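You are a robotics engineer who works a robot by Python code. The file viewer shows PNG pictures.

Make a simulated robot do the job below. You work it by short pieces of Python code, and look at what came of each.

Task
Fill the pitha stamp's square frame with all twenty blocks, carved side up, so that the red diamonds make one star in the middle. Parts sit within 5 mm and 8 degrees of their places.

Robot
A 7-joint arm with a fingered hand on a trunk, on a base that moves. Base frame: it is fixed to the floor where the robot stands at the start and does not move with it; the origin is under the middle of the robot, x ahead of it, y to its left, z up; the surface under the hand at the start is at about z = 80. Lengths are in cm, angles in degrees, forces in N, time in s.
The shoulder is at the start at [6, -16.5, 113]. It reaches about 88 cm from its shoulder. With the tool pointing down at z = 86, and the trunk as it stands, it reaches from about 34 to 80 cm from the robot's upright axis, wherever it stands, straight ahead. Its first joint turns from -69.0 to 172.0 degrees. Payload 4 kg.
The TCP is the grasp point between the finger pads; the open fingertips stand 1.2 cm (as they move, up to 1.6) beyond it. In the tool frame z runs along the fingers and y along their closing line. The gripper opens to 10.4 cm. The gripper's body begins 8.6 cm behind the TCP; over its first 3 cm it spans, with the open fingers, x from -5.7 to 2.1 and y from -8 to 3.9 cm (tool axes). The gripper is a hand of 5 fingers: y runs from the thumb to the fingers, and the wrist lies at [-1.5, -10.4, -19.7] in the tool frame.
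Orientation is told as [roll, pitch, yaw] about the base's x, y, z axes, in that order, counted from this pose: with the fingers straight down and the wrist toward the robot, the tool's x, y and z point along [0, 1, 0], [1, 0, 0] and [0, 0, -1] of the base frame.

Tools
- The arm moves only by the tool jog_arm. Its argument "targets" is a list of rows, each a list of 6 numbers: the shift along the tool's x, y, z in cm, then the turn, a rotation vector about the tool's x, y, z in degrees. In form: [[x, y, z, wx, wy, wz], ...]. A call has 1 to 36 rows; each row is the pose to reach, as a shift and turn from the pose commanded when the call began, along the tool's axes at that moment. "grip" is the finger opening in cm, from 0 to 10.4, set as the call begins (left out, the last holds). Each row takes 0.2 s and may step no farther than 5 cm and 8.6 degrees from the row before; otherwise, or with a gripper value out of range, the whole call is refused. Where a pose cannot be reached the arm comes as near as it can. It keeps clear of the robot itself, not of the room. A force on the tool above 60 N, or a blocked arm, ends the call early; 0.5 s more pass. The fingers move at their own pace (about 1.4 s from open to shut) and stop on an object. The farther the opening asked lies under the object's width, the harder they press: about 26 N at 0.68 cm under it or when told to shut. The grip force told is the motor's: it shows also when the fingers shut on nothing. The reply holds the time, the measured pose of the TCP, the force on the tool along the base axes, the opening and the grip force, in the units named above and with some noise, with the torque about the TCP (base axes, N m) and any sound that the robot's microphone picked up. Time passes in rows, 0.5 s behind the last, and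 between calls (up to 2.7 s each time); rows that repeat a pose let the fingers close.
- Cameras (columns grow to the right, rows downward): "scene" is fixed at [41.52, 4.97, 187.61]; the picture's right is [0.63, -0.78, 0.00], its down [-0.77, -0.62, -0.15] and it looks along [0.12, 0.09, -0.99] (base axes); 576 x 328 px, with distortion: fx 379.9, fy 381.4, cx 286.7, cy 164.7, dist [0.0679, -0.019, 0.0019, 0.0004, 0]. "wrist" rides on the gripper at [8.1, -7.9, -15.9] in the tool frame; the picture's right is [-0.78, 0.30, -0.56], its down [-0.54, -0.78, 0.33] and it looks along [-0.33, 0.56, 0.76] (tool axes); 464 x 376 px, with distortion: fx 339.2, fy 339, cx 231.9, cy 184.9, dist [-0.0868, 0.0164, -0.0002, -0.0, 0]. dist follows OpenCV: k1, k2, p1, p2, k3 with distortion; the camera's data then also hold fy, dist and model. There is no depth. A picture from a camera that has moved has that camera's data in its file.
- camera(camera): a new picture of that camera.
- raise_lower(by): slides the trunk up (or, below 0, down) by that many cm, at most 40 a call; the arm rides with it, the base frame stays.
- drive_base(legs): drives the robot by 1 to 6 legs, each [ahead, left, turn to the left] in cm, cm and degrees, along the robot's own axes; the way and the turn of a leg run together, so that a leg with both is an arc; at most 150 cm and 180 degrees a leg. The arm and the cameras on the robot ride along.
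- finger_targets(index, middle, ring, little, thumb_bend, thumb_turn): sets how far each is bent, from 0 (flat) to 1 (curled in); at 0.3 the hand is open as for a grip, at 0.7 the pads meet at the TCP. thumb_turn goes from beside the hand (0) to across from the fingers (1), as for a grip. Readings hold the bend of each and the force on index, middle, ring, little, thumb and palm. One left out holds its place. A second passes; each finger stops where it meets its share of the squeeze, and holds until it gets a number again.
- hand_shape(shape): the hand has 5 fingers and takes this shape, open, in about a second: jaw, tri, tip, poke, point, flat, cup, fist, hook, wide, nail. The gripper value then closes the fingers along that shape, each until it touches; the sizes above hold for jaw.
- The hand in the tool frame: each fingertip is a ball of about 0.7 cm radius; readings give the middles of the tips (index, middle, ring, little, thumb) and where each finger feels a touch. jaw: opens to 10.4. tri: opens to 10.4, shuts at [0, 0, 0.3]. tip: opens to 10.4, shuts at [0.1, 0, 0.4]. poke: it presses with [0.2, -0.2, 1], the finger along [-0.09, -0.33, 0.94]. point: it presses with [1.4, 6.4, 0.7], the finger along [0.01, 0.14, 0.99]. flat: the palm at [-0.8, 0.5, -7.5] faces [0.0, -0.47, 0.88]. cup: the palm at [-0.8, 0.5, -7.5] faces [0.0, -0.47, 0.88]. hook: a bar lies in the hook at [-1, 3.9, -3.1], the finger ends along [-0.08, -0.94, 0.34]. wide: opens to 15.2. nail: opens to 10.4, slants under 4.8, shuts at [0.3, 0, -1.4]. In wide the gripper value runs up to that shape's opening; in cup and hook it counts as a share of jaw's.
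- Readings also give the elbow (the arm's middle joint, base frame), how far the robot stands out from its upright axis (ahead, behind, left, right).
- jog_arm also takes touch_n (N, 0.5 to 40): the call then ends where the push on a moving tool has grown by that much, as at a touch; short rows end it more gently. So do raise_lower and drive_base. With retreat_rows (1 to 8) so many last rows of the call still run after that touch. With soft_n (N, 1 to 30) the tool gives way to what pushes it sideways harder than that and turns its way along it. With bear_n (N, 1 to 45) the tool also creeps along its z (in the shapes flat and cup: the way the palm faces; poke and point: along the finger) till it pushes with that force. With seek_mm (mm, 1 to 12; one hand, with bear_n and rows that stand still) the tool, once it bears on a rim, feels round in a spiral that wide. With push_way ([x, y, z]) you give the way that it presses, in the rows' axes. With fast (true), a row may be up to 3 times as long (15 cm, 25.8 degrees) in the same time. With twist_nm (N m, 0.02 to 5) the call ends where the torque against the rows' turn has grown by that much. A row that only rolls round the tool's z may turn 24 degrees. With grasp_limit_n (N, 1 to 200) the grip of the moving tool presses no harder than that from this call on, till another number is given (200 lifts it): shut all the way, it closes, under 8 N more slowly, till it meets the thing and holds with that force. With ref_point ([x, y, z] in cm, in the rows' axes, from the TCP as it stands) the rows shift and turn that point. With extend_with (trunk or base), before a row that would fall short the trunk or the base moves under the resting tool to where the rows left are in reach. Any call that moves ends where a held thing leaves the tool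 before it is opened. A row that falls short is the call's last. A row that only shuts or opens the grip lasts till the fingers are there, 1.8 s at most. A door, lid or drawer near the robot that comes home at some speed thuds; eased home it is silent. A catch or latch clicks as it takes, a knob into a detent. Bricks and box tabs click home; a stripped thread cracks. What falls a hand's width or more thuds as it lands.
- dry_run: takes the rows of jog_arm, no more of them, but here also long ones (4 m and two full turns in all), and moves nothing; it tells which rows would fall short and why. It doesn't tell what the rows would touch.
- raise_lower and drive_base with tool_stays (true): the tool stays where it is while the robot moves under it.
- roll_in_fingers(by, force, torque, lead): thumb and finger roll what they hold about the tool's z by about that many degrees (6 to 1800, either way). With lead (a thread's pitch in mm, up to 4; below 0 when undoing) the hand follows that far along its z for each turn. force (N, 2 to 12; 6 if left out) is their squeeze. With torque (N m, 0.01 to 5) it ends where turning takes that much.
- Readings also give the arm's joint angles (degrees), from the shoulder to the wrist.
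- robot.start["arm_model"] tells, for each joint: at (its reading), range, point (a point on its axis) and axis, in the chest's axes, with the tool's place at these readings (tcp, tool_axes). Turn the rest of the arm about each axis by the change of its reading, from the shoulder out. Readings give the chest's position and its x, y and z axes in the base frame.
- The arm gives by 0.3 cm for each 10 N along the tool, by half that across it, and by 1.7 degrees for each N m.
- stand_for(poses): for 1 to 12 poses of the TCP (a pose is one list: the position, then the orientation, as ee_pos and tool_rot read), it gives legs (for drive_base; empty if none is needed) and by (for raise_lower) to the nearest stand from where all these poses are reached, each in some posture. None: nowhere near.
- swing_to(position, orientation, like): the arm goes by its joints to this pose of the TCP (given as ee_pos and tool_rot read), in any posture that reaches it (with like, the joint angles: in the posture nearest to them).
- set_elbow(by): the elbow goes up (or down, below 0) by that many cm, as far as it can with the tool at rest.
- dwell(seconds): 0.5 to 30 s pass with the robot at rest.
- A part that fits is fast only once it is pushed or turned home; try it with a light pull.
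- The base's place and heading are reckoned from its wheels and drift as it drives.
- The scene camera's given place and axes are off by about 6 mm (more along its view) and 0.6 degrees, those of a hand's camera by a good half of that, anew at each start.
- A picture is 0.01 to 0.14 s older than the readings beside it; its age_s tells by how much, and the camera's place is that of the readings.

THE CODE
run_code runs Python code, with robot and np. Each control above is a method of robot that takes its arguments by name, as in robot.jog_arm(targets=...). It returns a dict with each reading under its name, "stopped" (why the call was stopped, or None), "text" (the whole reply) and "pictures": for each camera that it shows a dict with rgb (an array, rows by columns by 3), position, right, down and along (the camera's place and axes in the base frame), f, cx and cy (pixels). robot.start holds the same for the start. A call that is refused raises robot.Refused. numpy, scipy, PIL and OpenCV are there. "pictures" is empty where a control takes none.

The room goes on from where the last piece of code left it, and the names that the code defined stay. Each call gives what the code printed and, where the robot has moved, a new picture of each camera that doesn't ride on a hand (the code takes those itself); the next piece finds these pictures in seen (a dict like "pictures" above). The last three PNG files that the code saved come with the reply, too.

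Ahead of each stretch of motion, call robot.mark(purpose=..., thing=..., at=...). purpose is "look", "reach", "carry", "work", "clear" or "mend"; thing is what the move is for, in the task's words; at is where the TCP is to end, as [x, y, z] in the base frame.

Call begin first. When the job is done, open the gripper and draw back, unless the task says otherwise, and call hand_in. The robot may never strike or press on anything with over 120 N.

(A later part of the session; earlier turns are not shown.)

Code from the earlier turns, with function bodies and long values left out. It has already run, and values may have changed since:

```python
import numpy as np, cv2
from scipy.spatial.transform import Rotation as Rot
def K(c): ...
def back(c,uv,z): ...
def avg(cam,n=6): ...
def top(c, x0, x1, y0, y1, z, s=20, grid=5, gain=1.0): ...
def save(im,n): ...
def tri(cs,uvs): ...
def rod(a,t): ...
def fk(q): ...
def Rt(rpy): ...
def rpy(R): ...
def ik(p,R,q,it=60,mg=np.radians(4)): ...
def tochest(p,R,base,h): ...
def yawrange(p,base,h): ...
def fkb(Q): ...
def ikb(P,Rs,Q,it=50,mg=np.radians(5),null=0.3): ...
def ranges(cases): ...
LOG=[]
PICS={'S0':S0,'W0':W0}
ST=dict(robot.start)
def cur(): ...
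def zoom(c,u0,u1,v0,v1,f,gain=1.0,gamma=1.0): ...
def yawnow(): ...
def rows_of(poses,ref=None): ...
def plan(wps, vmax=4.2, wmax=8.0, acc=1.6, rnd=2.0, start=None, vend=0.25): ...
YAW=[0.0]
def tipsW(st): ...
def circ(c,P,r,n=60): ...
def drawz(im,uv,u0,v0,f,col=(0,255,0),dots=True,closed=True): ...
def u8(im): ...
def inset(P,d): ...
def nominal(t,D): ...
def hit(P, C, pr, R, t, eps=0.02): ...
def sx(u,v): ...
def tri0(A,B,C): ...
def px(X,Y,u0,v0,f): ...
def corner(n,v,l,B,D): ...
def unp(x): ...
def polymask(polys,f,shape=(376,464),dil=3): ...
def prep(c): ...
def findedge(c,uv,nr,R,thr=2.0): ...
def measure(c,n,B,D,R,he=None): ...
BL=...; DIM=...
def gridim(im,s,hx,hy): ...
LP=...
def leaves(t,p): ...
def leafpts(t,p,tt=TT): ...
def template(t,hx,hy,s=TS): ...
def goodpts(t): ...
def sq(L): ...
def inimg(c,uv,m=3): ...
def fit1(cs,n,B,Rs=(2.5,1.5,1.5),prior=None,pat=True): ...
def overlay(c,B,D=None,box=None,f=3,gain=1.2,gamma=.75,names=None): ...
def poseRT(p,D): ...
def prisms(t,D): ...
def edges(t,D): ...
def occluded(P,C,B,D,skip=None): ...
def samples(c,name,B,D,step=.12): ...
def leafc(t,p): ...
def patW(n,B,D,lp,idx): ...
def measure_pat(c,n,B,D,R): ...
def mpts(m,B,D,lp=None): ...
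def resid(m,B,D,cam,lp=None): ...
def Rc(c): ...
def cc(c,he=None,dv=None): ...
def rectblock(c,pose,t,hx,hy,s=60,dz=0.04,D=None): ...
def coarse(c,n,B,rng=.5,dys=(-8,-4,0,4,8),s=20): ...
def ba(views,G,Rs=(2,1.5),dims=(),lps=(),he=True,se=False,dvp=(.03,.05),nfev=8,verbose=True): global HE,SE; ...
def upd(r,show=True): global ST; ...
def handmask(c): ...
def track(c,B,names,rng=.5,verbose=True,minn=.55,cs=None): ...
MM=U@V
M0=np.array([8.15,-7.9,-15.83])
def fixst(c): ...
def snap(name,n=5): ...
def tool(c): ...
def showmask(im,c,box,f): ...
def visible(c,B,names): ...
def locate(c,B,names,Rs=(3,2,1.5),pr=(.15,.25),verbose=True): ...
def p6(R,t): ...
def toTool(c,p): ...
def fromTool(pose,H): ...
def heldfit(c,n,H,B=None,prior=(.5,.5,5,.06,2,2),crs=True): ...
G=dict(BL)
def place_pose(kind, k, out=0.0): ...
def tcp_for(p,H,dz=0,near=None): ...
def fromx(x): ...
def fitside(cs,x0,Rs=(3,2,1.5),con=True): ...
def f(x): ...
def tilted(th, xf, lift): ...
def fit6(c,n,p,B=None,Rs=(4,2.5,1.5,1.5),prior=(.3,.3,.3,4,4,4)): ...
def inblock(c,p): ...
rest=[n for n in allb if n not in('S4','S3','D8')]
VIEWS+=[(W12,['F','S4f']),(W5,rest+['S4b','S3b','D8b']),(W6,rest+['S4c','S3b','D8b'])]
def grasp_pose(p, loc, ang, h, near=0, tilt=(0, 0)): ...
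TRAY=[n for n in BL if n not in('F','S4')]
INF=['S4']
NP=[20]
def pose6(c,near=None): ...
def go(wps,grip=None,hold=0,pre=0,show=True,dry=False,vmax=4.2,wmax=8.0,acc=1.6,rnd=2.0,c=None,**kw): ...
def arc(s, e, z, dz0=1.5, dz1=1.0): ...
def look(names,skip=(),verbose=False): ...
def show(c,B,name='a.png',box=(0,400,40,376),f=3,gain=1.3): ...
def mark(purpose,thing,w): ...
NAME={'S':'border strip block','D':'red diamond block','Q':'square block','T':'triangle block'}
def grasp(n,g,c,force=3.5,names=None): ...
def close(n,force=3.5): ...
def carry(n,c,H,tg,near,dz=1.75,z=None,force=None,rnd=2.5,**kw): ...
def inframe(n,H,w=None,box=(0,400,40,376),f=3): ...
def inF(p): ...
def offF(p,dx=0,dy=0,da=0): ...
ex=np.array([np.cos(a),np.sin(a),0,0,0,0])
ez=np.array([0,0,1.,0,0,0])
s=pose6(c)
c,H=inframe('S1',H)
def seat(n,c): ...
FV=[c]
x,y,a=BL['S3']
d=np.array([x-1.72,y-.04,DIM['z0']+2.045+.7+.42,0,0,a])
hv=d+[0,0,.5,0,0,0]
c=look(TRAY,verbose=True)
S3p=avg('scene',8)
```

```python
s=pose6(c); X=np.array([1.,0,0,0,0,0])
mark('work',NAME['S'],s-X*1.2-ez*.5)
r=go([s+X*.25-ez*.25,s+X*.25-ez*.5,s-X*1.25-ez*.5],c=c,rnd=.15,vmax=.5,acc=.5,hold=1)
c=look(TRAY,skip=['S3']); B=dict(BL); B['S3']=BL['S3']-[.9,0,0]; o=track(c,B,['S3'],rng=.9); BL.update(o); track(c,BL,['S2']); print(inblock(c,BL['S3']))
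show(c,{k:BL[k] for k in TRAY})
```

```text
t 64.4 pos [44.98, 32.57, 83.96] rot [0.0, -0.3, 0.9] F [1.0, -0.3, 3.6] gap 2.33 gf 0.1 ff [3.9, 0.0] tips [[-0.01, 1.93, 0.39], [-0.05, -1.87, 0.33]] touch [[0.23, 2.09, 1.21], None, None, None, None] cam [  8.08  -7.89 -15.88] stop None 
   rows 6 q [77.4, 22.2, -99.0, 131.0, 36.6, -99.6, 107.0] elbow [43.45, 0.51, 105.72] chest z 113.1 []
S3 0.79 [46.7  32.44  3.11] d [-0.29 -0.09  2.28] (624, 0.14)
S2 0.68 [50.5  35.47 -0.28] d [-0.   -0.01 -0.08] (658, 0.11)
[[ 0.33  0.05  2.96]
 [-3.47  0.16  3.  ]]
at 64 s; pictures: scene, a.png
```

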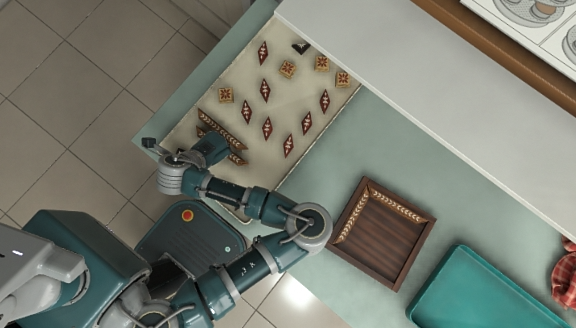

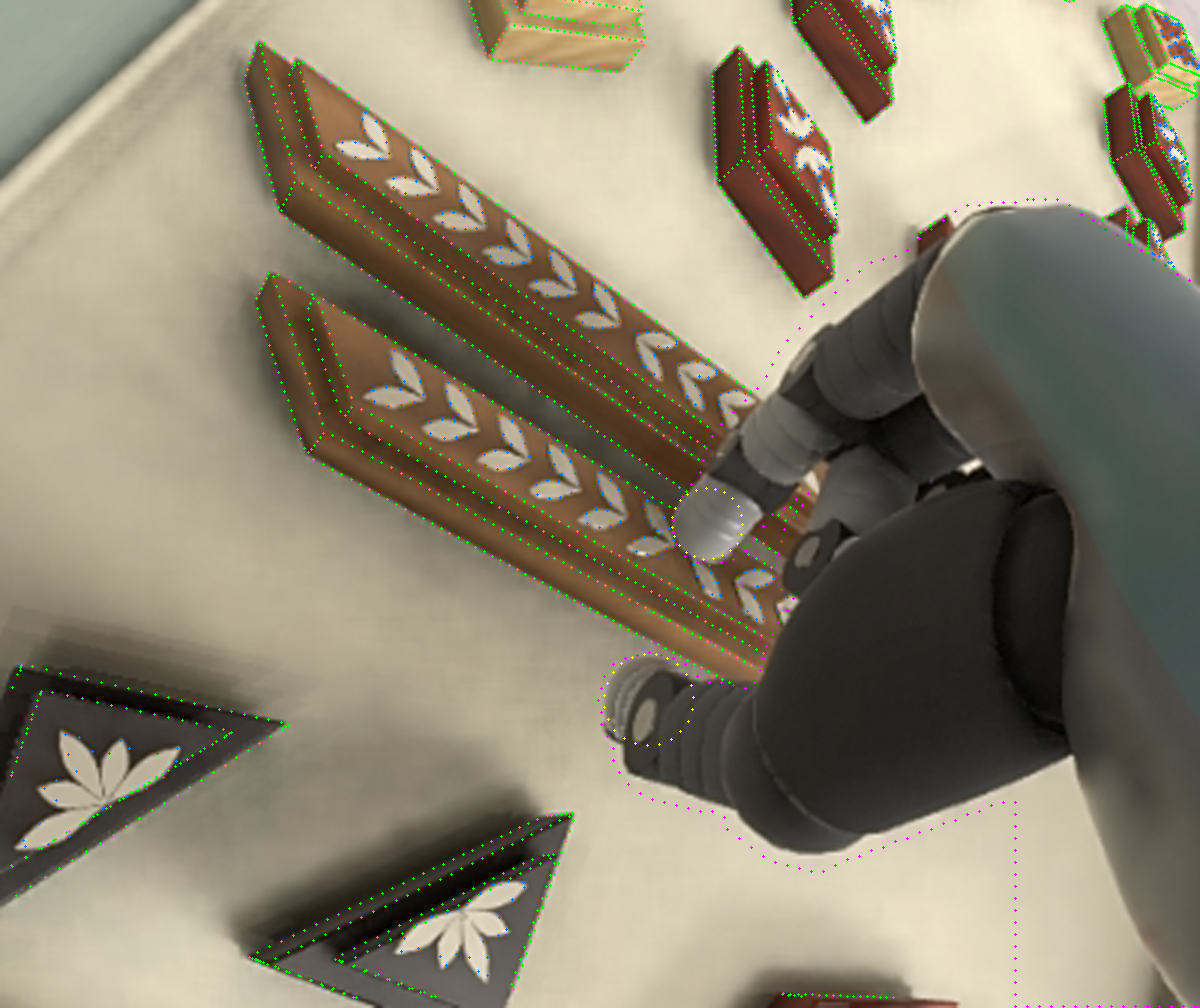

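```python
def refc(w): return {'st':{'ee_pos':np.array(w[:3]),'tool_rot':w[3:]}}
cmd=s-X*1.25-ez*.5; print(pose6(c)-cmd)
g=grasp_pose(BL['S3'],[0,0],0,1.95,tilt=(0,-1))
mark('reach',NAME['S'],g)
r=go([cmd+ez*.9,g+ez*1.5,g+ez*.5],c=refc(cmd),rnd=.5,vmax=1.2,hold=1)
c=look(TRAY); BL.update(track(c,BL,['S3'])); g=grasp_pose(BL['S3'],[0,0],0,1.93,tilt=(0,-1)); print(pose6(c)-g)
c=grasp('S3',g,c)
c,H=close('S3',3.0)
w=tcp_for(place_pose('S',3,-.03),H,1.6,-83); go(arc(pose6(c),w,87.1),c=c,dry=True,rnd=2.5)
```

```text
[ 0.09750938 -0.02826672  0.37246226  0.04486061 -0.23484529  0.05981121]
t 65.5 pos [46.74, 32.54, 83.72] rot [-0.1, -0.7, 3.2] F [-1.1, -0.2, 0.0] gap 2.25 gf 0.1 ff [0.1, 0.1] tips [[0.02, 1.74, 0.45], [-0.05, -1.87, 0.33]] touch None cam [  7.99  -7.88 -15.86] stop None 
   rows 5 q [77.7, 24.0, -99.0, 129.2, 35.7, -95.5, 102.8] elbow [43.06, -0.21, 105.89] chest z 113.1 []
S3 0.84 [46.69 32.44  3.08] d [-0.02 -0.   -0.03] (614, 0.11)
[ 1.96031550e-02 -1.38497901e-04  8.76345288e-01 -1.54099033e-01
  3.46216790e-01  8.22786509e-02]
before closing [[1.87, 0.1, 1.77], [-1.75, 0.03, 1.83]] ff [0.0, 0.0] err [ 0.06  0.14 -0.07  0.28  0.01  0.08]
t 67.5 pos [46.77, 32.77, 82.93] rot [0.4, -1.0, 3.2] F [0.1, 0.9, 1.9] gap 1.36 gf 2.8 ff [3.9, 3.5] tips [[0.08, 1.25, 0.38], [-0.05, -1.44, 0.27]] touch [[0.14, 0.92, 0.56], None, None, None, [-0.03, -0.86, 0.37]] cam [  8.05  -7.89 -15.75] stop None 
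S3 0.79 [46.78 32.46  3.53] d [0.09 0.03 0.45] (572, 0.12)
fit6 S3 [ 0.01  0.    0.    0.05 -0.4   0.03] 576 0.1
tips in block [[1.3, 0.14, 1.91], [-1.4, 0.02, 1.99]] H [-0.074 -0.066  2.274]
18 every row is in reach
at 68 s; pictures: scene, a.png
```

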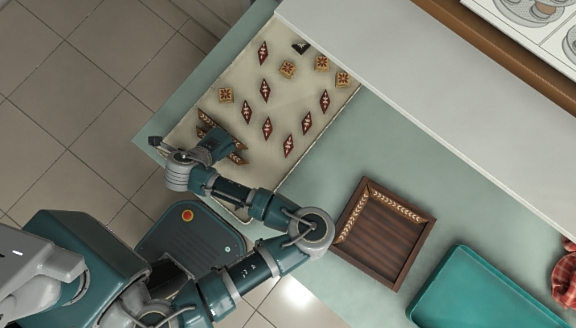

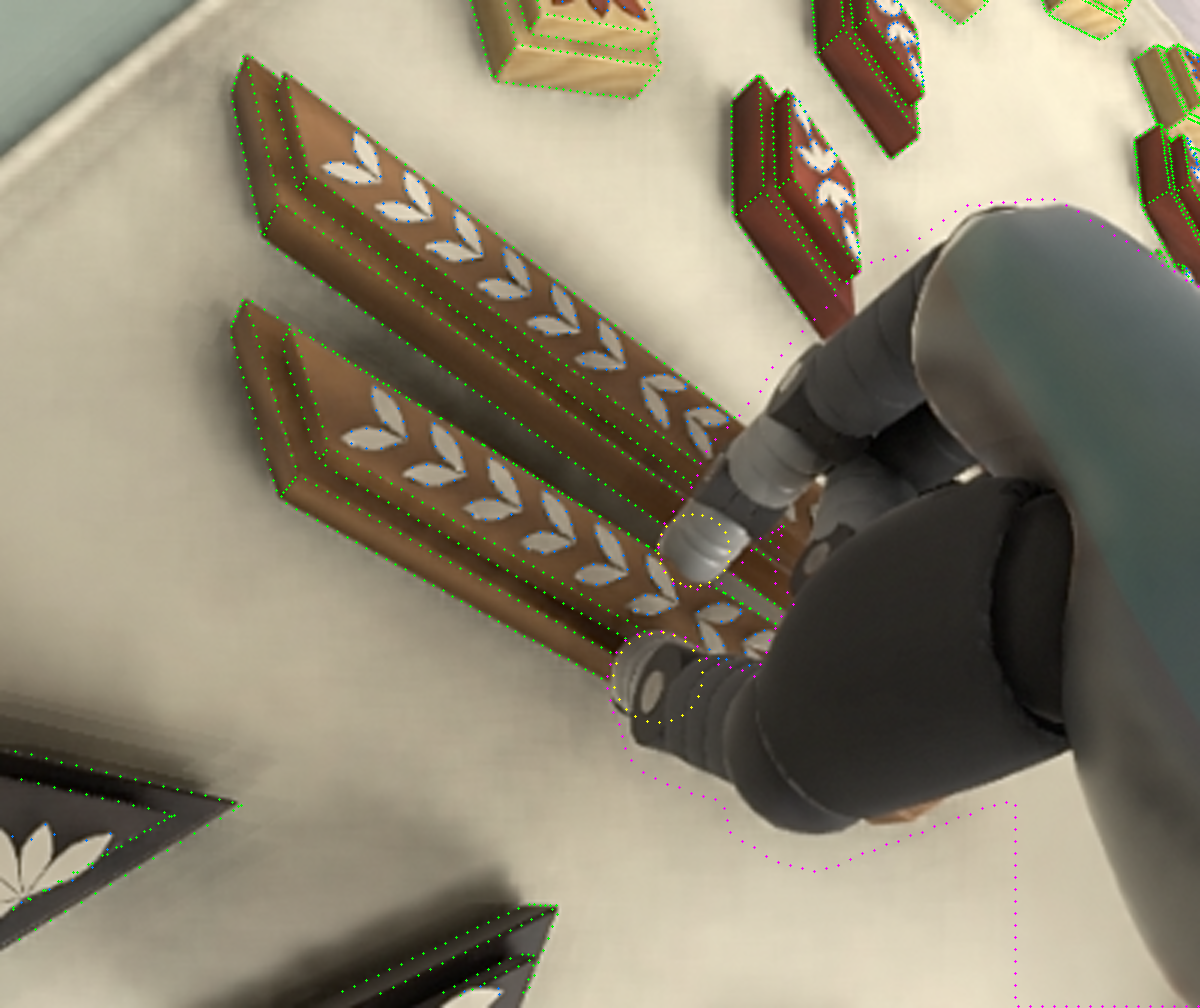

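```python
c,H=carry('S3',c,H,place_pose('S',3,-.03),-83,dz=1.75,z=87.0)
print({k:inF(v) for k,v in track(c,c['B'],['S4','S1']).items()})
```

```text
t 71.9 pos [56.96, -25.67, 85.47] rot [0.0, -1.0, -83.2] F [-0.2, 0.3, -1.0] gap 1.32 gf 2.5 ff [3.1, 3.1] tips [[0.08, 1.25, 0.38], [-0.05, -1.44, 0.27]] touch [[0.09, 0.83, 0.4], None, None, None, [0.06, -0.8, 0.39]] cam [  7.99  -7.73 -15.75] stop None 
   rows 19 q [78.8, 74.3, -89.5, 88.8, 49.3, -86.6, 102.7] elbow [23.04, -20.66, 110.85] chest z 113.19 []
loc ['F', 'S4'] dv [ 0.16  0.26 -0.06 -0.16 -0.12  0.24] n 482 med 0.14
fit6 S3 [ 0.03  0.03 -0.06  1.7  -0.4   0.65] 569 0.11
score 0.48 pose [-0.5, -8.65, -89.35, 1.84, 0.41, 1.08] tips [[1.26, 0.11, 2.01], [-1.43, 0.03, 2.01]] slip [ 0.031 -0.026  0.061] [ 1.6  0.6 -0.6]
arm err [-0.48 -0.38  0.15 -0.21 -0.55 -0.  ]
S4 0.77 [ 64.71 -15.85   7.5 ] d [ 0.   -0.01  0.02] (344, 0.12)
S1 not seen -1.0
{'S4': [8.47, -0.01, 0.02, 0.0, 0.0, 0.0]}
at 72 s; pictures: scene, a.png
```

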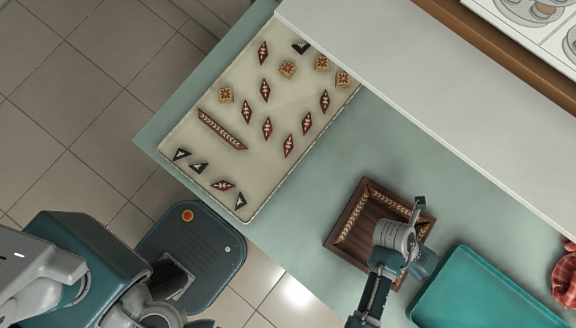

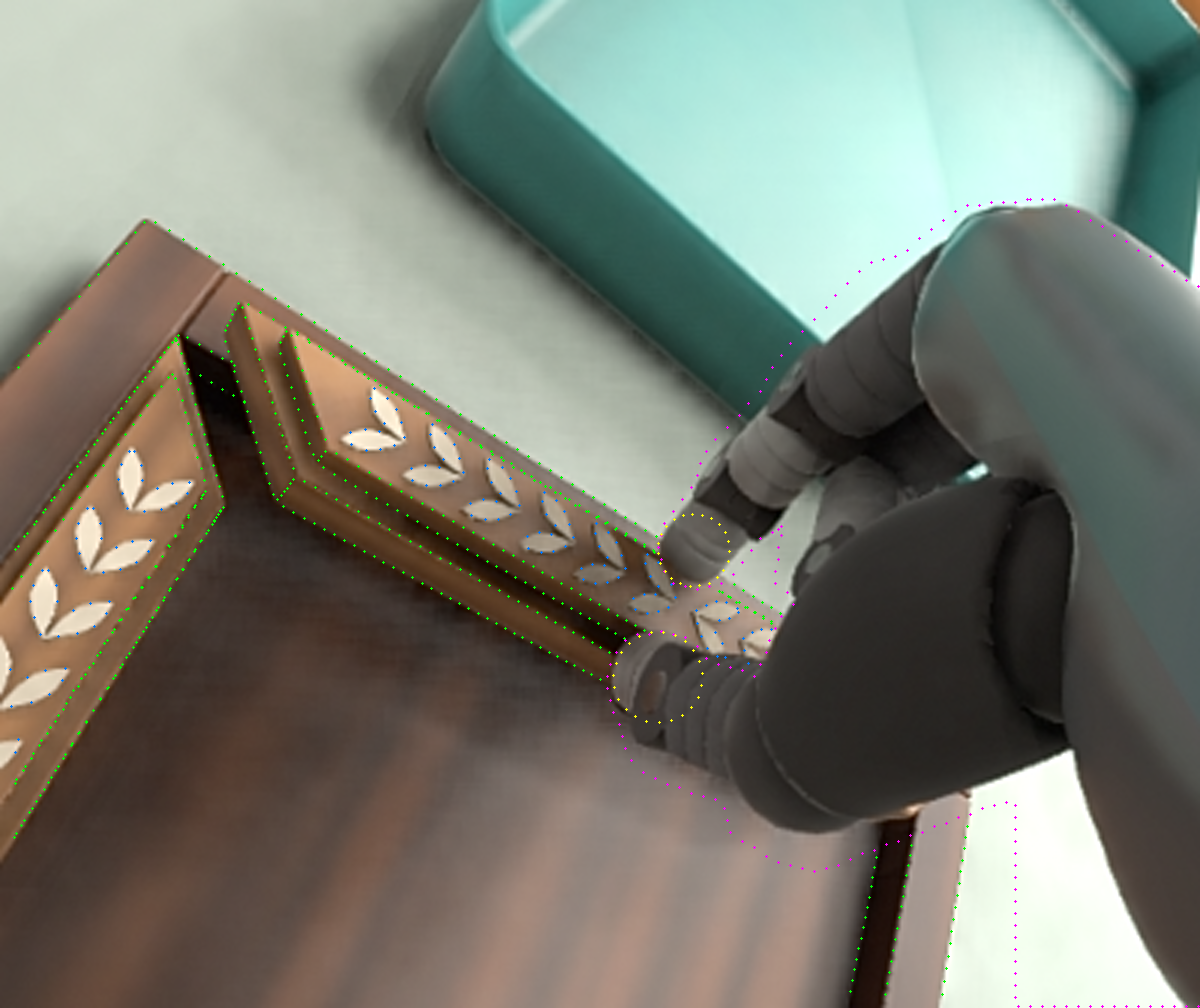

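```python
CMD=[None]
def ptool(w): return np.array(w[:3],float),Rt(w[3:])
def blend(c,k=.25):
    p,R=tool(c); p0,R0=CMD[0]; CMD[0]=(p0+k*(p-p0),Rot.from_rotvec(k*Rot.from_matrix(R@R0.T).as_rotvec()).as_matrix()@R0)
def cmd6():
    e=rpy(CMD[0][1]); e[2]+=360*round((YAW[0]-e[2])/360); return np.r_[CMD[0][0],e]
def go(wps,grip=None,hold=0,pre=0,show=True,dry=False,vmax=4.2,wmax=8.0,acc=1.6,rnd=2.0,c=None,**kw):
    # with c: the way-points are wanted true poses, reached by the same step from the commanded pose
    wps=[np.array(w,float) for w in wps]; s=cmd6()
    if c is not None: wps=[w-pose6(c)+s for w in wps]
    O=plan(wps,vmax,wmax,acc,rnd,start=s)
    rows=rows_of([(o[:3],Rt(o[3:])) for o in O],CMD[0]); rows=[[0.]*6]*pre+rows+[rows[-1]]*hold
    if dry:
        t=robot.dry_run(targets=rows[:36])['text'].split('fingertips')[0].strip(); print(len(rows),t); return t.startswith('every row')
    assert len(rows)<=36,len(rows)
    if grip is not None: kw['grip']=float(grip)
    r=robot.jog_arm(targets=rows,**kw); YAW[0]=wps[-1][5]; upd(r,show); CMD[0]=ptool(wps[-1])
    if r['stopped']:
        print('STOPPED',r['stopped']); R=ST['cam'][1].T@MM; p=ST['cam'][0]-R@M0; CMD[0]=(p,R); YAW[0]=O[np.linalg.norm(O[:,:3]-p,axis=1).argmin(),5]
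    LOG[-1]['cmd']=cmd6()
    if show: print('   rows',len(rows),'q',r['joint angles'],'elbow',r['elbow'],'chest z',r['chest position'][2],[l for l in r['text'].split('\n') if 'short' in l or 'sound' in l or 'heard' in l])
    return r
CMD[0]=tool(c)
def aim(c,H,tg,dz,level=True):
    # wanted tool pose: block at tg; tilt only corrected where asked
    w=tcp_for(tg,H,dz)
    if not level:
        p,R=tool(c); Rb=R@H[0]; cur_=p6(Rb,p+R@H[1]); da=(tg[2]-cur_[2]+180)%360-180; R2=rod([0,0,1],np.radians(da))@R
        e=rpy(R2); e[2]+=360*round((YAW[0]-e[2])/360); w=np.r_[np.r_[tg[:2],DIM['zf']+dz]-R2@(H[1]+H[0]@[0,0,.5])+[0,0,.5],e]
    return w
t0=place_pose('S',3,-.02); w=aim(c,H,t0,1.5)
r=go([w+ez*.15,w],c=c,rnd=.1,vmax=.6,hold=1)
c,H=inframe('S3',H,w); print(inF(t0))
```

```text
t 72.9 pos [57.77, -24.99, 85.01] rot [0.2, -2.0, -83.7] F [0.2, 0.8, 0.4] gap 1.32 gf 2.4 ff [3.1, 3.1] tips [[0.08, 1.25, 0.38], [-0.05, -1.44, 0.27]] touch [[0.1, 0.81, 0.35], None, None, None, [-0.02, -0.82, 0.43]] cam [  8.02  -7.79 -15.8 ] stop None 
   rows 3 q [78.3, 72.6, -89.7, 88.2, 48.2, -87.4, 104.3] elbow [23.86, -20.47, 110.74] chest z 113.19 []
loc ['F', 'S4'] dv [ 0.05  0.1  -0.04 -0.27 -0.13  0.16] n 532 med 0.17
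fit6 S3 [ 0.01  0.01 -0.01  0.4  -0.29  0.13] 533 0.14
score 0.49 pose [0.26, -8.15, -89.79, 1.44, 0.79, 0.5] tips [[1.26, 0.11, 2.03], [-1.43, 0.04, 2.01]] slip [ 0.009 -0.008  0.012] [ 0.4  0.3 -0.1]
arm err [ 0.2   0.21 -0.04  0.45  0.15  0.06]
[-0.0, -8.35, -90.0, 0.0, 0.0, 0.0]
at 73 s; pictures: scene, a.png
```

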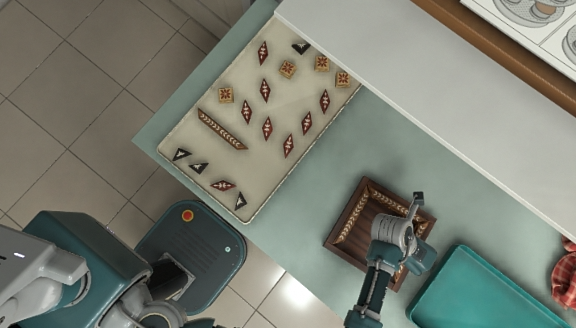

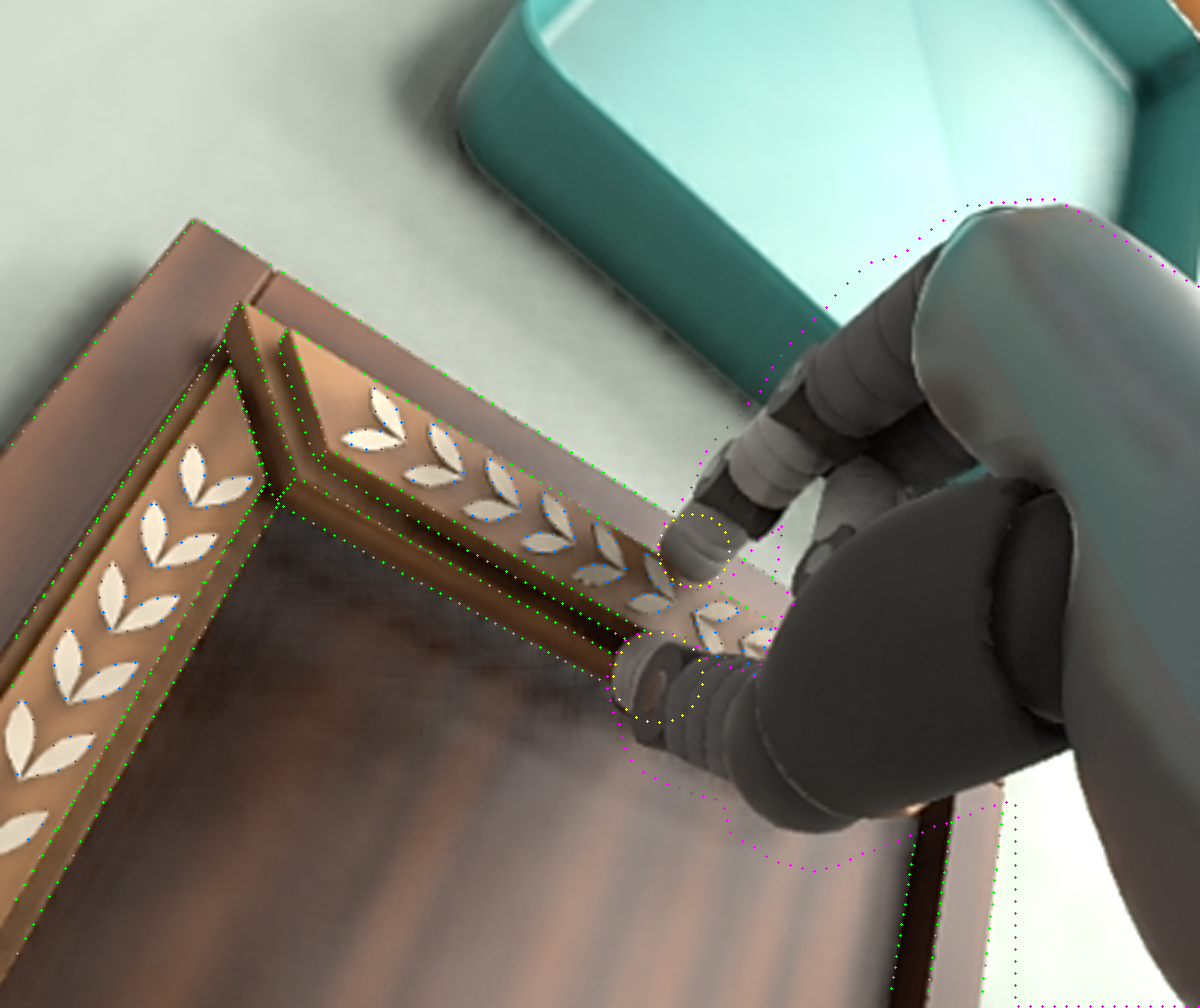

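```python
def jac(st):
    q=np.radians(st['joint angles']); p,R,ps,ax=fk(q); C=np.array(st['chest axes']).T
    return np.r_[C@np.cross(ax,p-ps).T*np.pi/180,C@ax.T]     # cm and deg per deg
def dq_of(J,tw,L=20.):
    Wt=np.diag([1,1,1]+[L*np.pi/180]*3); return np.linalg.pinv(Wt@J)@(Wt@tw)
def twist(a,b): return np.r_[b[0]-a[0],np.degrees(Rot.from_matrix(b[1]@a[1].T).as_rotvec())]
def erv(e,yaw): return np.r_[e[:3],rod([0,0,1],np.radians(yaw))@np.array(e[3:])]
for i,l in enumerate(LOG): print(i,l['time'],l['joint angles'],l['chest position'][2])
byT={l['time']:l for l in LOG}
for tA,tB,e,yaw in [(71.9,72.9,[.2,.21,-.04,.45,.15,.06],-83),(65.5,None,[.06,.14,-.07,.28,.01,.08],3),(48.4,None,[-.08,.02,.09,.21,.03,.04],0),(40.0,41.6,[0,.04,-.18,-.18,-.13,-.09],7)]:
    i=[k for k,l in enumerate(LOG) if l['time']==tA][0]; A,Bq=LOG[i],LOG[i+1]; J=jac(A); dq=np.array(Bq['joint angles'])-A['joint angles']
    print(tA,'descent',dq_of(J,np.array([0,0,-1.,0,0,0])).round(2),'dq',dq.round(1),'min-norm',dq_of(J,J@dq).round(1),'err in joints',dq_of(J,erv(e,yaw)).round(2))
```

```text
0 2.4 [93.4, 54.4, -66.5, 120.5, 71.3, -95.5, 61.2] 112.93
1 3.3 [93.3, 54.5, -66.4, 120.5, 71.3, -95.5, 61.2] 112.93
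2 6.3 [71.5, 38.1, -87.2, 139.7, 36.9, -100.7, 95.2] 112.71
3 9.2 [66.1, 39.6, -93.6, 138.2, 26.7, -96.7, 96.1] 113.09
4 10.4 [65.8, 40.3, -93.6, 138.5, 26.3, -96.4, 95.9] 113.09
5 11.7 [65.9, 40.3, -93.6, 138.5, 26.5, -96.4, 95.9] 113.1
6 13.0 [65.8, 40.3, -93.6, 138.5, 26.4, -96.4, 95.9] 113.09
7 14.0 [68.4, 38.9, -89.4, 141.1, 31.9, -100.7, 96.0] 113.09
8 14.9 [68.5, 38.9, -89.2, 141.1, 32.1, -100.7, 96.0] 113.09
9 16.9 [67.7, 38.7, -89.9, 140.3, 31.3, -100.3, 95.9] 113.09
10 17.9 [66.9, 38.9, -92.0, 139.4, 28.9, -98.9, 96.8] 113.13
11 19.2 [66.9, 38.9, -92.1, 139.4, 28.9, -98.9, 96.8] 113.13
12 22.5 [73.5, 78.5, -80.6, 95.3, 76.5, -47.2, 16.5] 113.05
13 26.1 [-21.6, 54.7, 19.7, 107.1, 81.3, -23.7, -18.9] 113.05
14 27.9 [-18.3, 53.5, 15.5, 104.6, 80.9, -22.0, -20.3] 113.05
15 28.9 [-18.2, 53.3, 15.4, 104.5, 81.5, -21.8, -20.9] 113.05
16 32.0 [52.6, 53.3, -35.5, 66.8, 59.0, -104.5, -7.2] 113.01
17 32.9 [53.2, 52.0, -36.1, 63.4, 58.6, -104.2, -8.9] 113.01
18 34.3 [56.5, 49.3, -37.3, 58.6, 56.7, -104.0, -10.7] 113.01
19 36.2 [56.1, 49.5, -37.1, 59.4, 56.8, -104.1, -10.2] 113.01
20 38.1 [7.0, 75.9, -8.2, 95.6, 75.7, -53.4, 0.4] 112.91
21 38.9 [6.7, 75.0, -8.6, 94.9, 75.3, -52.7, -0.2] 112.91
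22 40.0 [6.8, 75.1, -8.6, 94.9, 75.3, -52.7, -0.2] 112.91
23 41.6 [30.1, 61.2, -19.2, 82.9, 65.8, -62.9, -4.3] 112.93
24 42.0 [30.0, 60.8, -19.2, 82.5, 65.9, -62.0, -5.1] 112.93
25 46.5 [37.4, 26.9, -49.3, 124.3, 17.8, -102.9, 56.8] 113.2
26 48.4 [81.2, 38.3, -98.0, 124.2, 39.2, -82.7, 92.4] 113.4
27 49.6 [79.5, 38.2, -98.7, 123.7, 37.1, -82.1, 92.8] 113.39
28 50.9 [79.4, 38.2, -98.7, 123.6, 37.0, -82.0, 92.8] 113.39
29 54.6 [83.0, 68.7, -94.1, 73.7, 128.5, -82.6, -98.1] 112.96
30 55.6 [81.9, 67.1, -94.3, 72.8, 127.2, -81.6, -97.6] 113.03
31 56.4 [81.9, 67.5, -94.2, 73.4, 127.1, -81.5, -97.3] 113.06
32 57.2 [82.0, 67.8, -94.1, 73.8, 127.0, -81.6, -97.0] 113.05
33 57.9 [83.5, 67.6, -97.1, 73.6, 128.1, -80.6, -98.0] 113.06
34 62.8 [77.7, 22.8, -98.0, 129.4, 37.4, -98.3, 105.1] 112.92
35 64.4 [77.4, 22.2, -99.0, 131.0, 36.6, -99.6, 107.0] 113.1
36 65.5 [77.7, 24.0, -99.0, 129.2, 35.7, -95.5, 102.8] 113.1
37 66.3 [76.7, 23.9, -99.9, 128.6, 33.8, -94.8, 103.2] 113.1
38 67.5 [76.7, 23.9, -99.9, 128.7, 33.8, -94.8, 103.2] 113.1
39 71.9 [78.8, 74.3, -89.5, 88.8, 49.3, -86.6, 102.7] 113.19
40 72.9 [78.3, 72.6, -89.7, 88.2, 48.2, -87.4, 104.3] 113.19
71.9 descent [-0.93 -0.31 -0.48 -0.42 -0.27  1.13  0.82] dq [-0.5 -1.7 -0.2 -0.6 -1.1 -0.8  1.6] min-norm [-0.3 -1.7 -0.4 -0.6 -1.1 -0.8  1.6] err in joints [-0.07 -0.12  0.06  0.08  0.03  0.28  0.39]
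65.5 descent [-0.92 -0.03 -1.12 -0.6  -1.56  0.73  0.26] dq [-1.  -0.1 -0.9 -0.6 -1.9  0.7  0.4] min-norm [-0.9 -0.1 -1.  -0.6 -1.8  0.8  0.5] err in joints [-0.12 -0.02  0.01 -0.19 -0.17  0.37 -0.01]
48.4 descent [-1.02 -0.15 -0.77 -0.53 -1.48  0.67  0.4 ] dq [-1.7 -0.1 -0.7 -0.5 -2.1  0.6  0.4] min-norm [-1.4 -0.1 -1.1 -0.5 -2.   0.8  0.6] err in joints [0.03 0.15 0.11 0.22 0.1  0.08 0.05]
40.0 descent [-0.35 -0.82 -0.49 -0.49 -0.69  0.84 -0.32] dq [ 23.3 -13.9 -10.6 -12.   -9.5 -10.2  -4.1] min-norm [ 23.6 -13.4 -11.3 -12.   -9.2  -9.7  -3.9] err in joints [-0.32 -0.04 -0.01  0.19 -0.47  0.41  0.35]
at 73 s; pictures: none, as the robot has not moved
```

```python
def dF(dx,dy,dz=0,da=0):
    a=np.radians(BL['F'][2]); return np.array([dx*np.cos(a)-dy*np.sin(a),dx*np.sin(a)+dy*np.cos(a),dz,0,0,da])
s=pose6(c); w=s+dF(-.18,-.15)
r=go([w],c=c,hold=1)
c,H=inframe('S3',H,w)
```

```text
t 73.5 pos [57.47, -25.18, 84.99] rot [0.2, -2.0, -83.7] F [-0.2, 0.6, -0.1] gap 1.32 gf 2.9 ff [3.2, 3.2] tips [[0.08, 1.25, 0.38], [-0.05, -1.44, 0.27]] touch [[0.09, 0.86, 0.45], None, None, None, [0.05, -0.81, 0.33]] cam [  8.12  -7.9  -15.81] stop None 
   rows 2 q [78.2, 73.0, -89.6, 88.5, 48.1, -87.3, 104.3] elbow [23.6, -20.52, 110.87] chest z 113.19 []
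loc ['F', 'S4'] dv [ 0.05  0.04 -0.07 -0.24 -0.14  0.23] n 509 med 0.16
fit6 S3 [-0.01 -0.02  0.   -0.52  0.27 -0.16] 573 0.1
score 0.49 pose [-0.01, -8.29, -89.92, 1.41, 0.41, -0.06] tips [[1.26, 0.12, 2.02], [-1.44, 0.04, 2.02]] slip [-0.014  0.019 -0.   ] [-0.5 -0.3  0.1]
arm err [-0.07  0.02 -0.03 -0.04 -0.09  0.03]
at 74 s; pictures: scene, a.png
```

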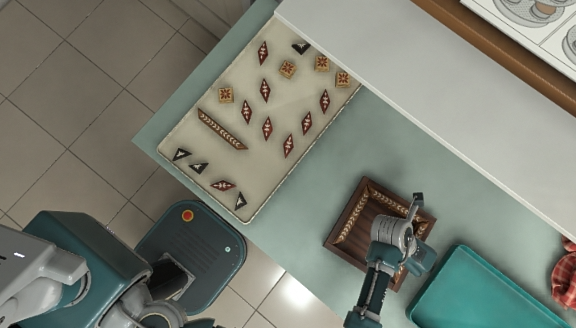

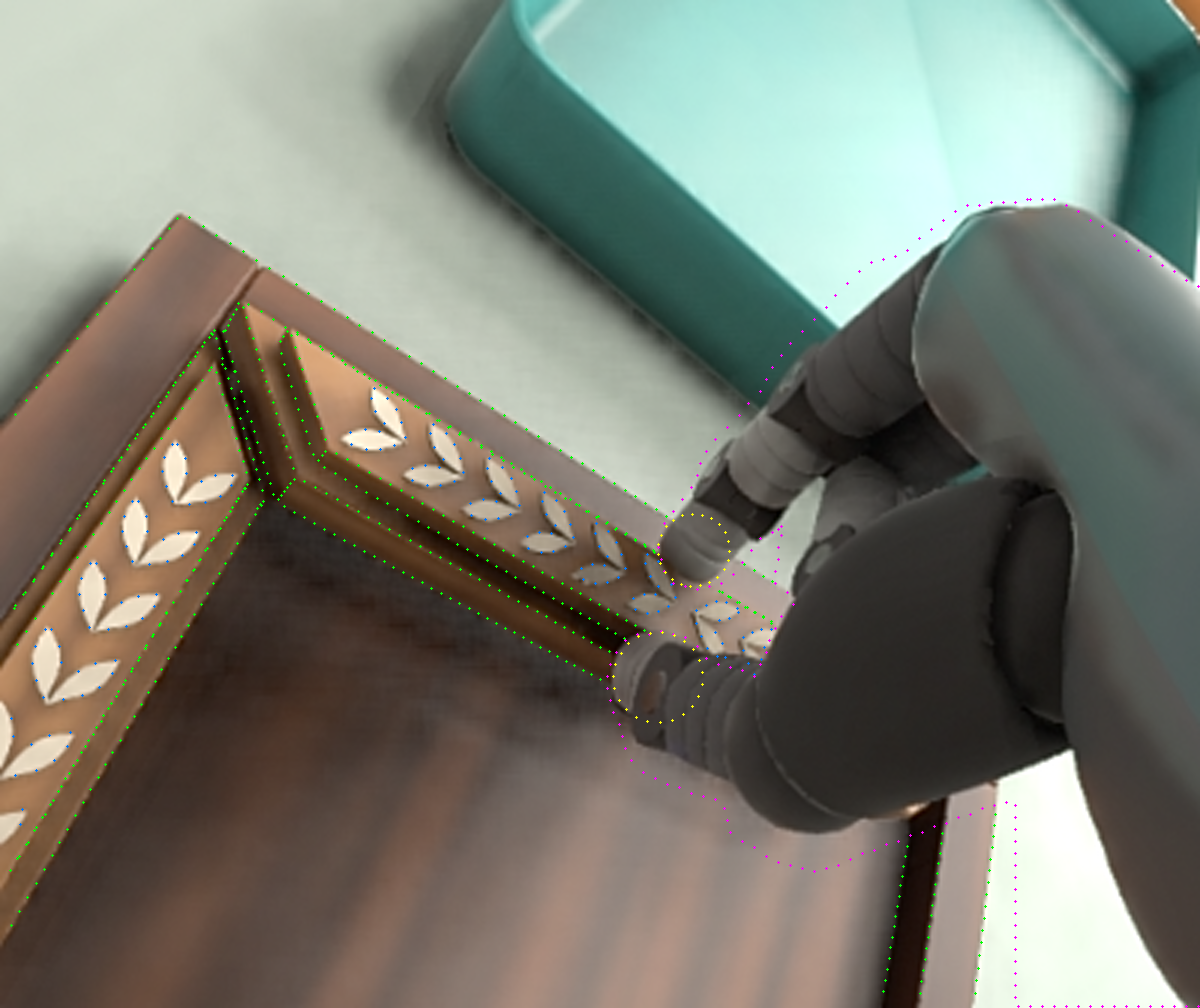

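```python
s=pose6(c); w=s+dF(0,-.04,-.85)
r=go([w],c=c,hold=1,vmax=.5)
c,H=inframe('S3',H,w)
p=inF(c['B']['S3'])
if abs(p[4])<1.5 and ST['contact_force'][2]<2:
    w=pose6(c)+dF(-p[0]*.7,-8.48-p[1],-p[3]+.04)
    r=go([w],c=c,hold=1,vmax=.5); c,H=inframe('S3',H,w)
```

```text
t 74.3 pos [57.42, -25.19, 84.11] rot [0.0, -1.9, -83.6] F [0.1, -0.4, 0.1] gap 1.32 gf 2.6 ff [3.1, 3.2] tips [[0.08, 1.25, 0.38], [-0.05, -1.44, 0.27]] touch [[0.16, 0.76, 0.38], None, None, None, [0.0, -0.84, 0.31]] cam [  8.15  -7.85 -15.72] stop None 
   rows 3 q [77.3, 72.7, -89.8, 88.0, 47.9, -86.3, 104.9] elbow [23.88, -20.41, 110.26] chest z 113.19 []
loc ['F', 'S4'] dv [ 0.07  0.04  0.06 -0.25 -0.11  0.23] n 498 med 0.16
fit6 S3 [-0.03 -0.01 -0.   -0.12  0.55 -0.22] 540 0.09
score 0.49 pose [0.01, -8.33, -90.08, 0.53, -0.22, 0.08] tips [[1.26, 0.13, 2.02], [-1.44, 0.04, 2.03]] slip [-0.026  0.003  0.002] [-0.1 -0.6  0.2]
arm err [ 0.04  0.01 -0.03 -0.07  0.19  0.07]
t 75.1 pos [57.44, -25.22, 83.55] rot [0.1, -1.9, -83.6] F [1.1, 0.8, 0.2] gap 1.24 gf 3.2 ff [2.5, 3.9] tips [[0.08, 1.25, 0.38], [0.02, -1.5, 0.31]] touch [[0.06, 0.64, 0.42], None, None, None, [0.01, -0.89, 0.44]] cam [  8.18  -7.78 -15.76] stop None 
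   rows 3 q [76.7, 72.6, -89.9, 87.6, 47.8, -85.6, 105.0] elbow [23.57, -20.23, 110.56] chest z 113.19 []
loc ['F', 'S4'] dv [ 0.02  0.05  0.05 -0.23 -0.17  0.18] n 481 med 0.15
fit6 S3 [ 0.    0.05 -0.    0.05  0.15 -0.06] 536 0.1
score 0.49 pose [-0.01, -8.41, -90.09, 0.06, -0.34, 0.03] tips [[1.3, 0.12, 2.02], [-1.45, 0.09, 1.99]] slip [ 0.007 -0.048  0.002] [ 0.1 -0.1  0.1]
arm err [-0.02  0.02  0.02  0.01 -0.12  0.05]
at 75 s; pictures: scene, a.png
```

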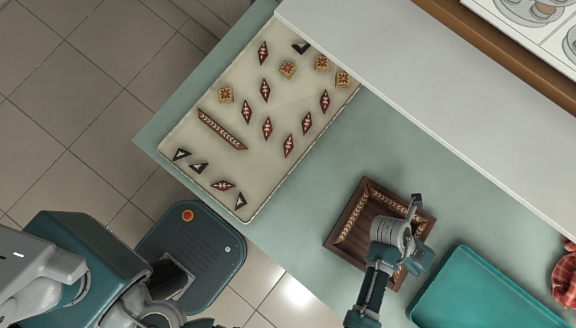

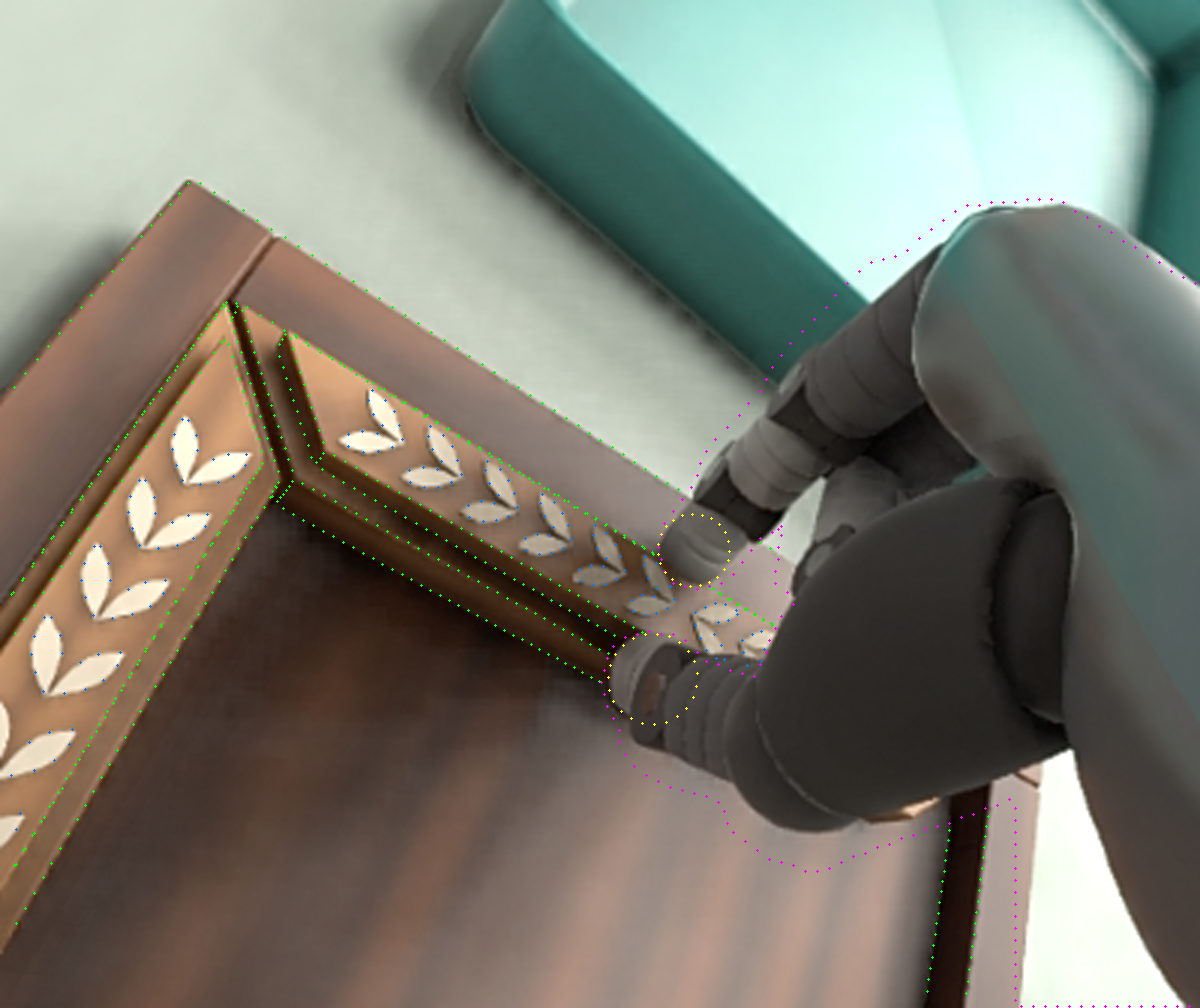

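```python
seat('S3',c); cS3=c
G['S4z']=BL['S4'].copy(); G['S1z']=BL['S1'].copy()
def addview(c,keys):
    ns=[]
    for n,k in keys.items():
        if k not in G: G[k]=c['B'][n].copy()
        ns.append(k)
    VIEWS.append((c,ns))
addview(cS3,{'F':'F','S4':'S4z','S3':'S3h1'}); addview(PICS['P%d'%(NP[0]-4)],{'F':'F','S4':'S4z','S3':'S3h2'}); addview(FV[0],{'F':'F','S4':'S4z','S1':'S1h1'})
VIEWS.append((S3p,['F','S4z','S1z']))
for k in('P21','P23'): VIEWS.append((PICS[k],[n for n in PICS[k]['names'] if n not in('S3','D8','S1')]))
cq=[v for v in PICS.values() if 'names' in v and 'T1' in v['names']][1]; VIEWS.append((cq,[n for n in cq['names'] if n not in('S3','D8','S1')]))
sd,sl=ba(VIEWS,G,Rs=(2,1.5),dims=list(DIM),lps='DSQT',se=True,dvp=(.08,.1),nfev=5)
print(G['F'],[c_['dv'].round(2) for c_,_ in VIEWS[-7:] if 'dv' in c_],sd[:6].round(2),{k:v.round(2) for k,v in LP.items()})
for n in rest+['F']:
    if n!='S1': BL[n]=G[n].copy()
BL['D8']=G['D8b'].copy(); BL['S4']=G['S4z'].copy(); BL['S1']=G['S1z'].copy(); BL['S3']=G['S3h1'][:3].copy(); GP={t:goodpts(t) for t in LP}
print([inF(G[k]) for k in('S4z','S1z','S1h1','S3h1')])
g=grasp_pose(BL['S2'],[0,0],180,1.95,near=180,tilt=(0,-1)); hv=g+ez*1.4; print(g)
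go(arc(cmd6(),hv,87.5),dry=True,pre=2,wmax=11,rnd=2.5)
```

```text
HE [ 0.1   0.38  0.27  0.07  0.27 -0.04] SE [ 0.23  0.   -0.46 -0.07 -0.34  0.35] {'a': 4.2, 'dl': 0.055, 'e': 0.385, 'h1': 1.349, 'h2': 0.696, 'w': 2.417, 'z0': 80.66, 'hp': 0.107, 'Li': 19.313, 'Lo': 22.729, 'zr': 82.373, 'zf': 81.226, 'zt': 80.332} med 0.116 tips [ 0.4 -0.  -0.7 -0.1  0.5  0.7  0.5 -1.6  0.8 -0.9  0.  -0.8 -0.1  1.4]
HE [ 0.11  0.38  0.26  0.07  0.27 -0.04] SE [ 0.25  0.01 -0.47 -0.07 -0.32  0.34] {'a': 4.201, 'dl': 0.055, 'e': 0.385, 'h1': 1.351, 'h2': 0.694, 'w': 2.418, 'z0': 80.663, 'hp': 0.108, 'Li': 19.319, 'Lo': 22.737, 'zr': 82.378, 'zf': 81.23, 'zt': 80.347} med 0.112 tips [ 0.4 -0.  -0.7 -0.2  0.5  0.7  0.5 -1.6  0.8 -1.   0.  -0.7 -0.1  1.4]
[ 56.26360327 -16.91559459   7.47230626] [array([-0.04, -0.05,  0.04, -0.  , -0.02,  0.01]), array([ 0.09,  0.17, -0.07,  0.02,  0.02,  0.03]), array([ 0.04, -0.09,  0.03, -0.01, -0.02,  0.02]), array([-0.08,  0.02,  0.01,  0.03, -0.04, -0.03]), array([ 0.11,  0.03,  0.07,  0.01, -0.  ,  0.01]), array([ 0.08, -0.01, -0.05, -0.03, -0.04, -0.03])] [0.02 0.03 0.06 0.06 0.04 0.06] {'D': array([0.08, 1.14, 0.18, 0.88, 0.69, 0.18, 1.1 , 2.48, 0.18, 1.19]), 'S': array([0.19, 1.15, 0.56, 0.98, 0.18, 1.21]), 'Q': array([0.16, 1.41, 0.31, 0.25, 1.54, 0.3 , 1.2 ]), 'T': array([-0.5 ,  0.71,  0.17,  0.19,  0.6 ,  0.17, -0.37,  1.2 ,  0.18,
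        1.21])}
[[8.49, -0.06, 0.0, 0.0, 0.0, 0.0], [0.06, 8.32, 90.39, 0.0, 0.0, 0.0], [-0.07, 8.4, 89.84, 0.15, -0.51, 1.27], [-0.01, -8.45, -90.23, 0.04, -0.47, 0.33]]
[ 50.3535943   35.58151379  82.94941001   0.          -1.
 179.8412586 ]
30 would fall short: row 21, 22, 23, 24, 25, 26, 27, 28, 29, 30 (row 21: joint 3, 7 at its end (1 is at the shoulder); short by 1.0 cm and 142.0 degrees; another posture of the arm reaches the last pose; with extend_with the robot looks for a place from which the rows are in reach)
at 75 s; pictures: scene
```

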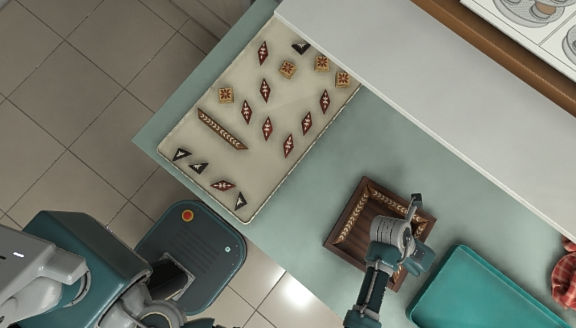

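```python
BL['S1']=offF(place_pose('S',1,.04),-.06)
def rows_of(poses,ref=None):
    p0,R0=ref if ref else cur(); out=[]; prev=np.zeros(3)
    for p,R in poses:
        v=np.degrees(Rot.from_matrix(R0.T@R).as_rotvec()); n=np.linalg.norm(v)
        if n>1e-6:
            v2=v*(n-360)/n
            if np.linalg.norm(v2-prev)<np.linalg.norm(v-prev): v=v2
        prev=v; out.append([float(a) for a in np.r_[R0.T@(np.asarray(p)-p0),v]])
    return out
go(arc(cmd6(),hv,87.5),dry=True,pre=2,wmax=11,rnd=2.5)
w=np.r_[place_pose('S',2)[:2],85.3,0,-1,7.4]
print(robot.dry_run(targets=rows_of([ptool(o) for o in np.r_[plan([cmd6()+ez*4,hv+ez*3,hv],5,16,9,0,start=cmd6()),plan([hv+ez*3,w+ez*2,w],6,16,9,0,start=hv)]][:36],CMD[0]))['text'])
```

```text
30 every row is in reach
every row is in reach
fingertips at the last pose, as now bent (base frame): [[49.3, -17.5, 84.8], [47.8, -18.6, 90.5], [47.8, -20.3, 91.3], [47.8, -21.5, 91.9], [46.7, -17.9, 84.9]]
at 75 s; pictures: scene
```

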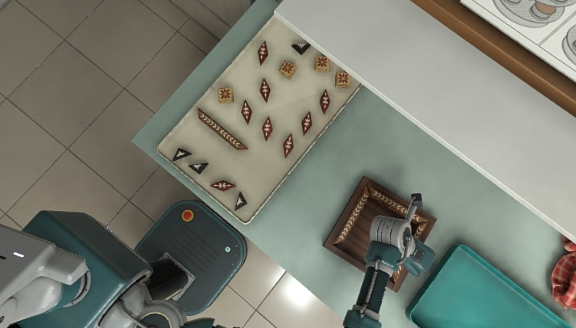

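```python
mark('reach',NAME['S'],g)
r=go(arc(cmd6(),hv,87.5),grip=2.3,pre=2,hold=2,wmax=11,rnd=2.5,fast=True)
c=look(TRAY,verbose=True); BL.update(track(c,BL,['S2'])); print((pose6(c)-cmd6()).round(2)); blend(c)
show(c,{k:BL[k] for k in TRAY},box=(0,464,0,376))
```

```text
t 83.1 pos [50.67, 35.84, 84.57] rot [-0.7, -0.9, 179.7] F [0.1, 0.1, -0.1] gap 2.28 gf 0.0 ff [0.1, 0.0] tips [[-0.04, 1.82, 0.47], [0.03, -2.05, 0.3]] touch None cam [  8.08  -7.82 -15.89] stop None 
   rows 32 q [81.0, 6.9, -91.7, 70.9, 116.9, -100.2, -114.0] elbow [45.6, 9.39, 107.74] chest z 113.05 []
loc ['D3', 'D8', 'T2', 'S2'] dv [ 0.12  0.06 -0.07 -0.02 -0.03 -0.11] n 1624 med 0.11
S2 0.72 [50.41 35.53 -0.13] d [-0.    0.01  0.03] (628, 0.11)
[ 0.31  0.35  0.22 -0.67  0.09 -0.06]
at 83 s; pictures: scene, a.png
```

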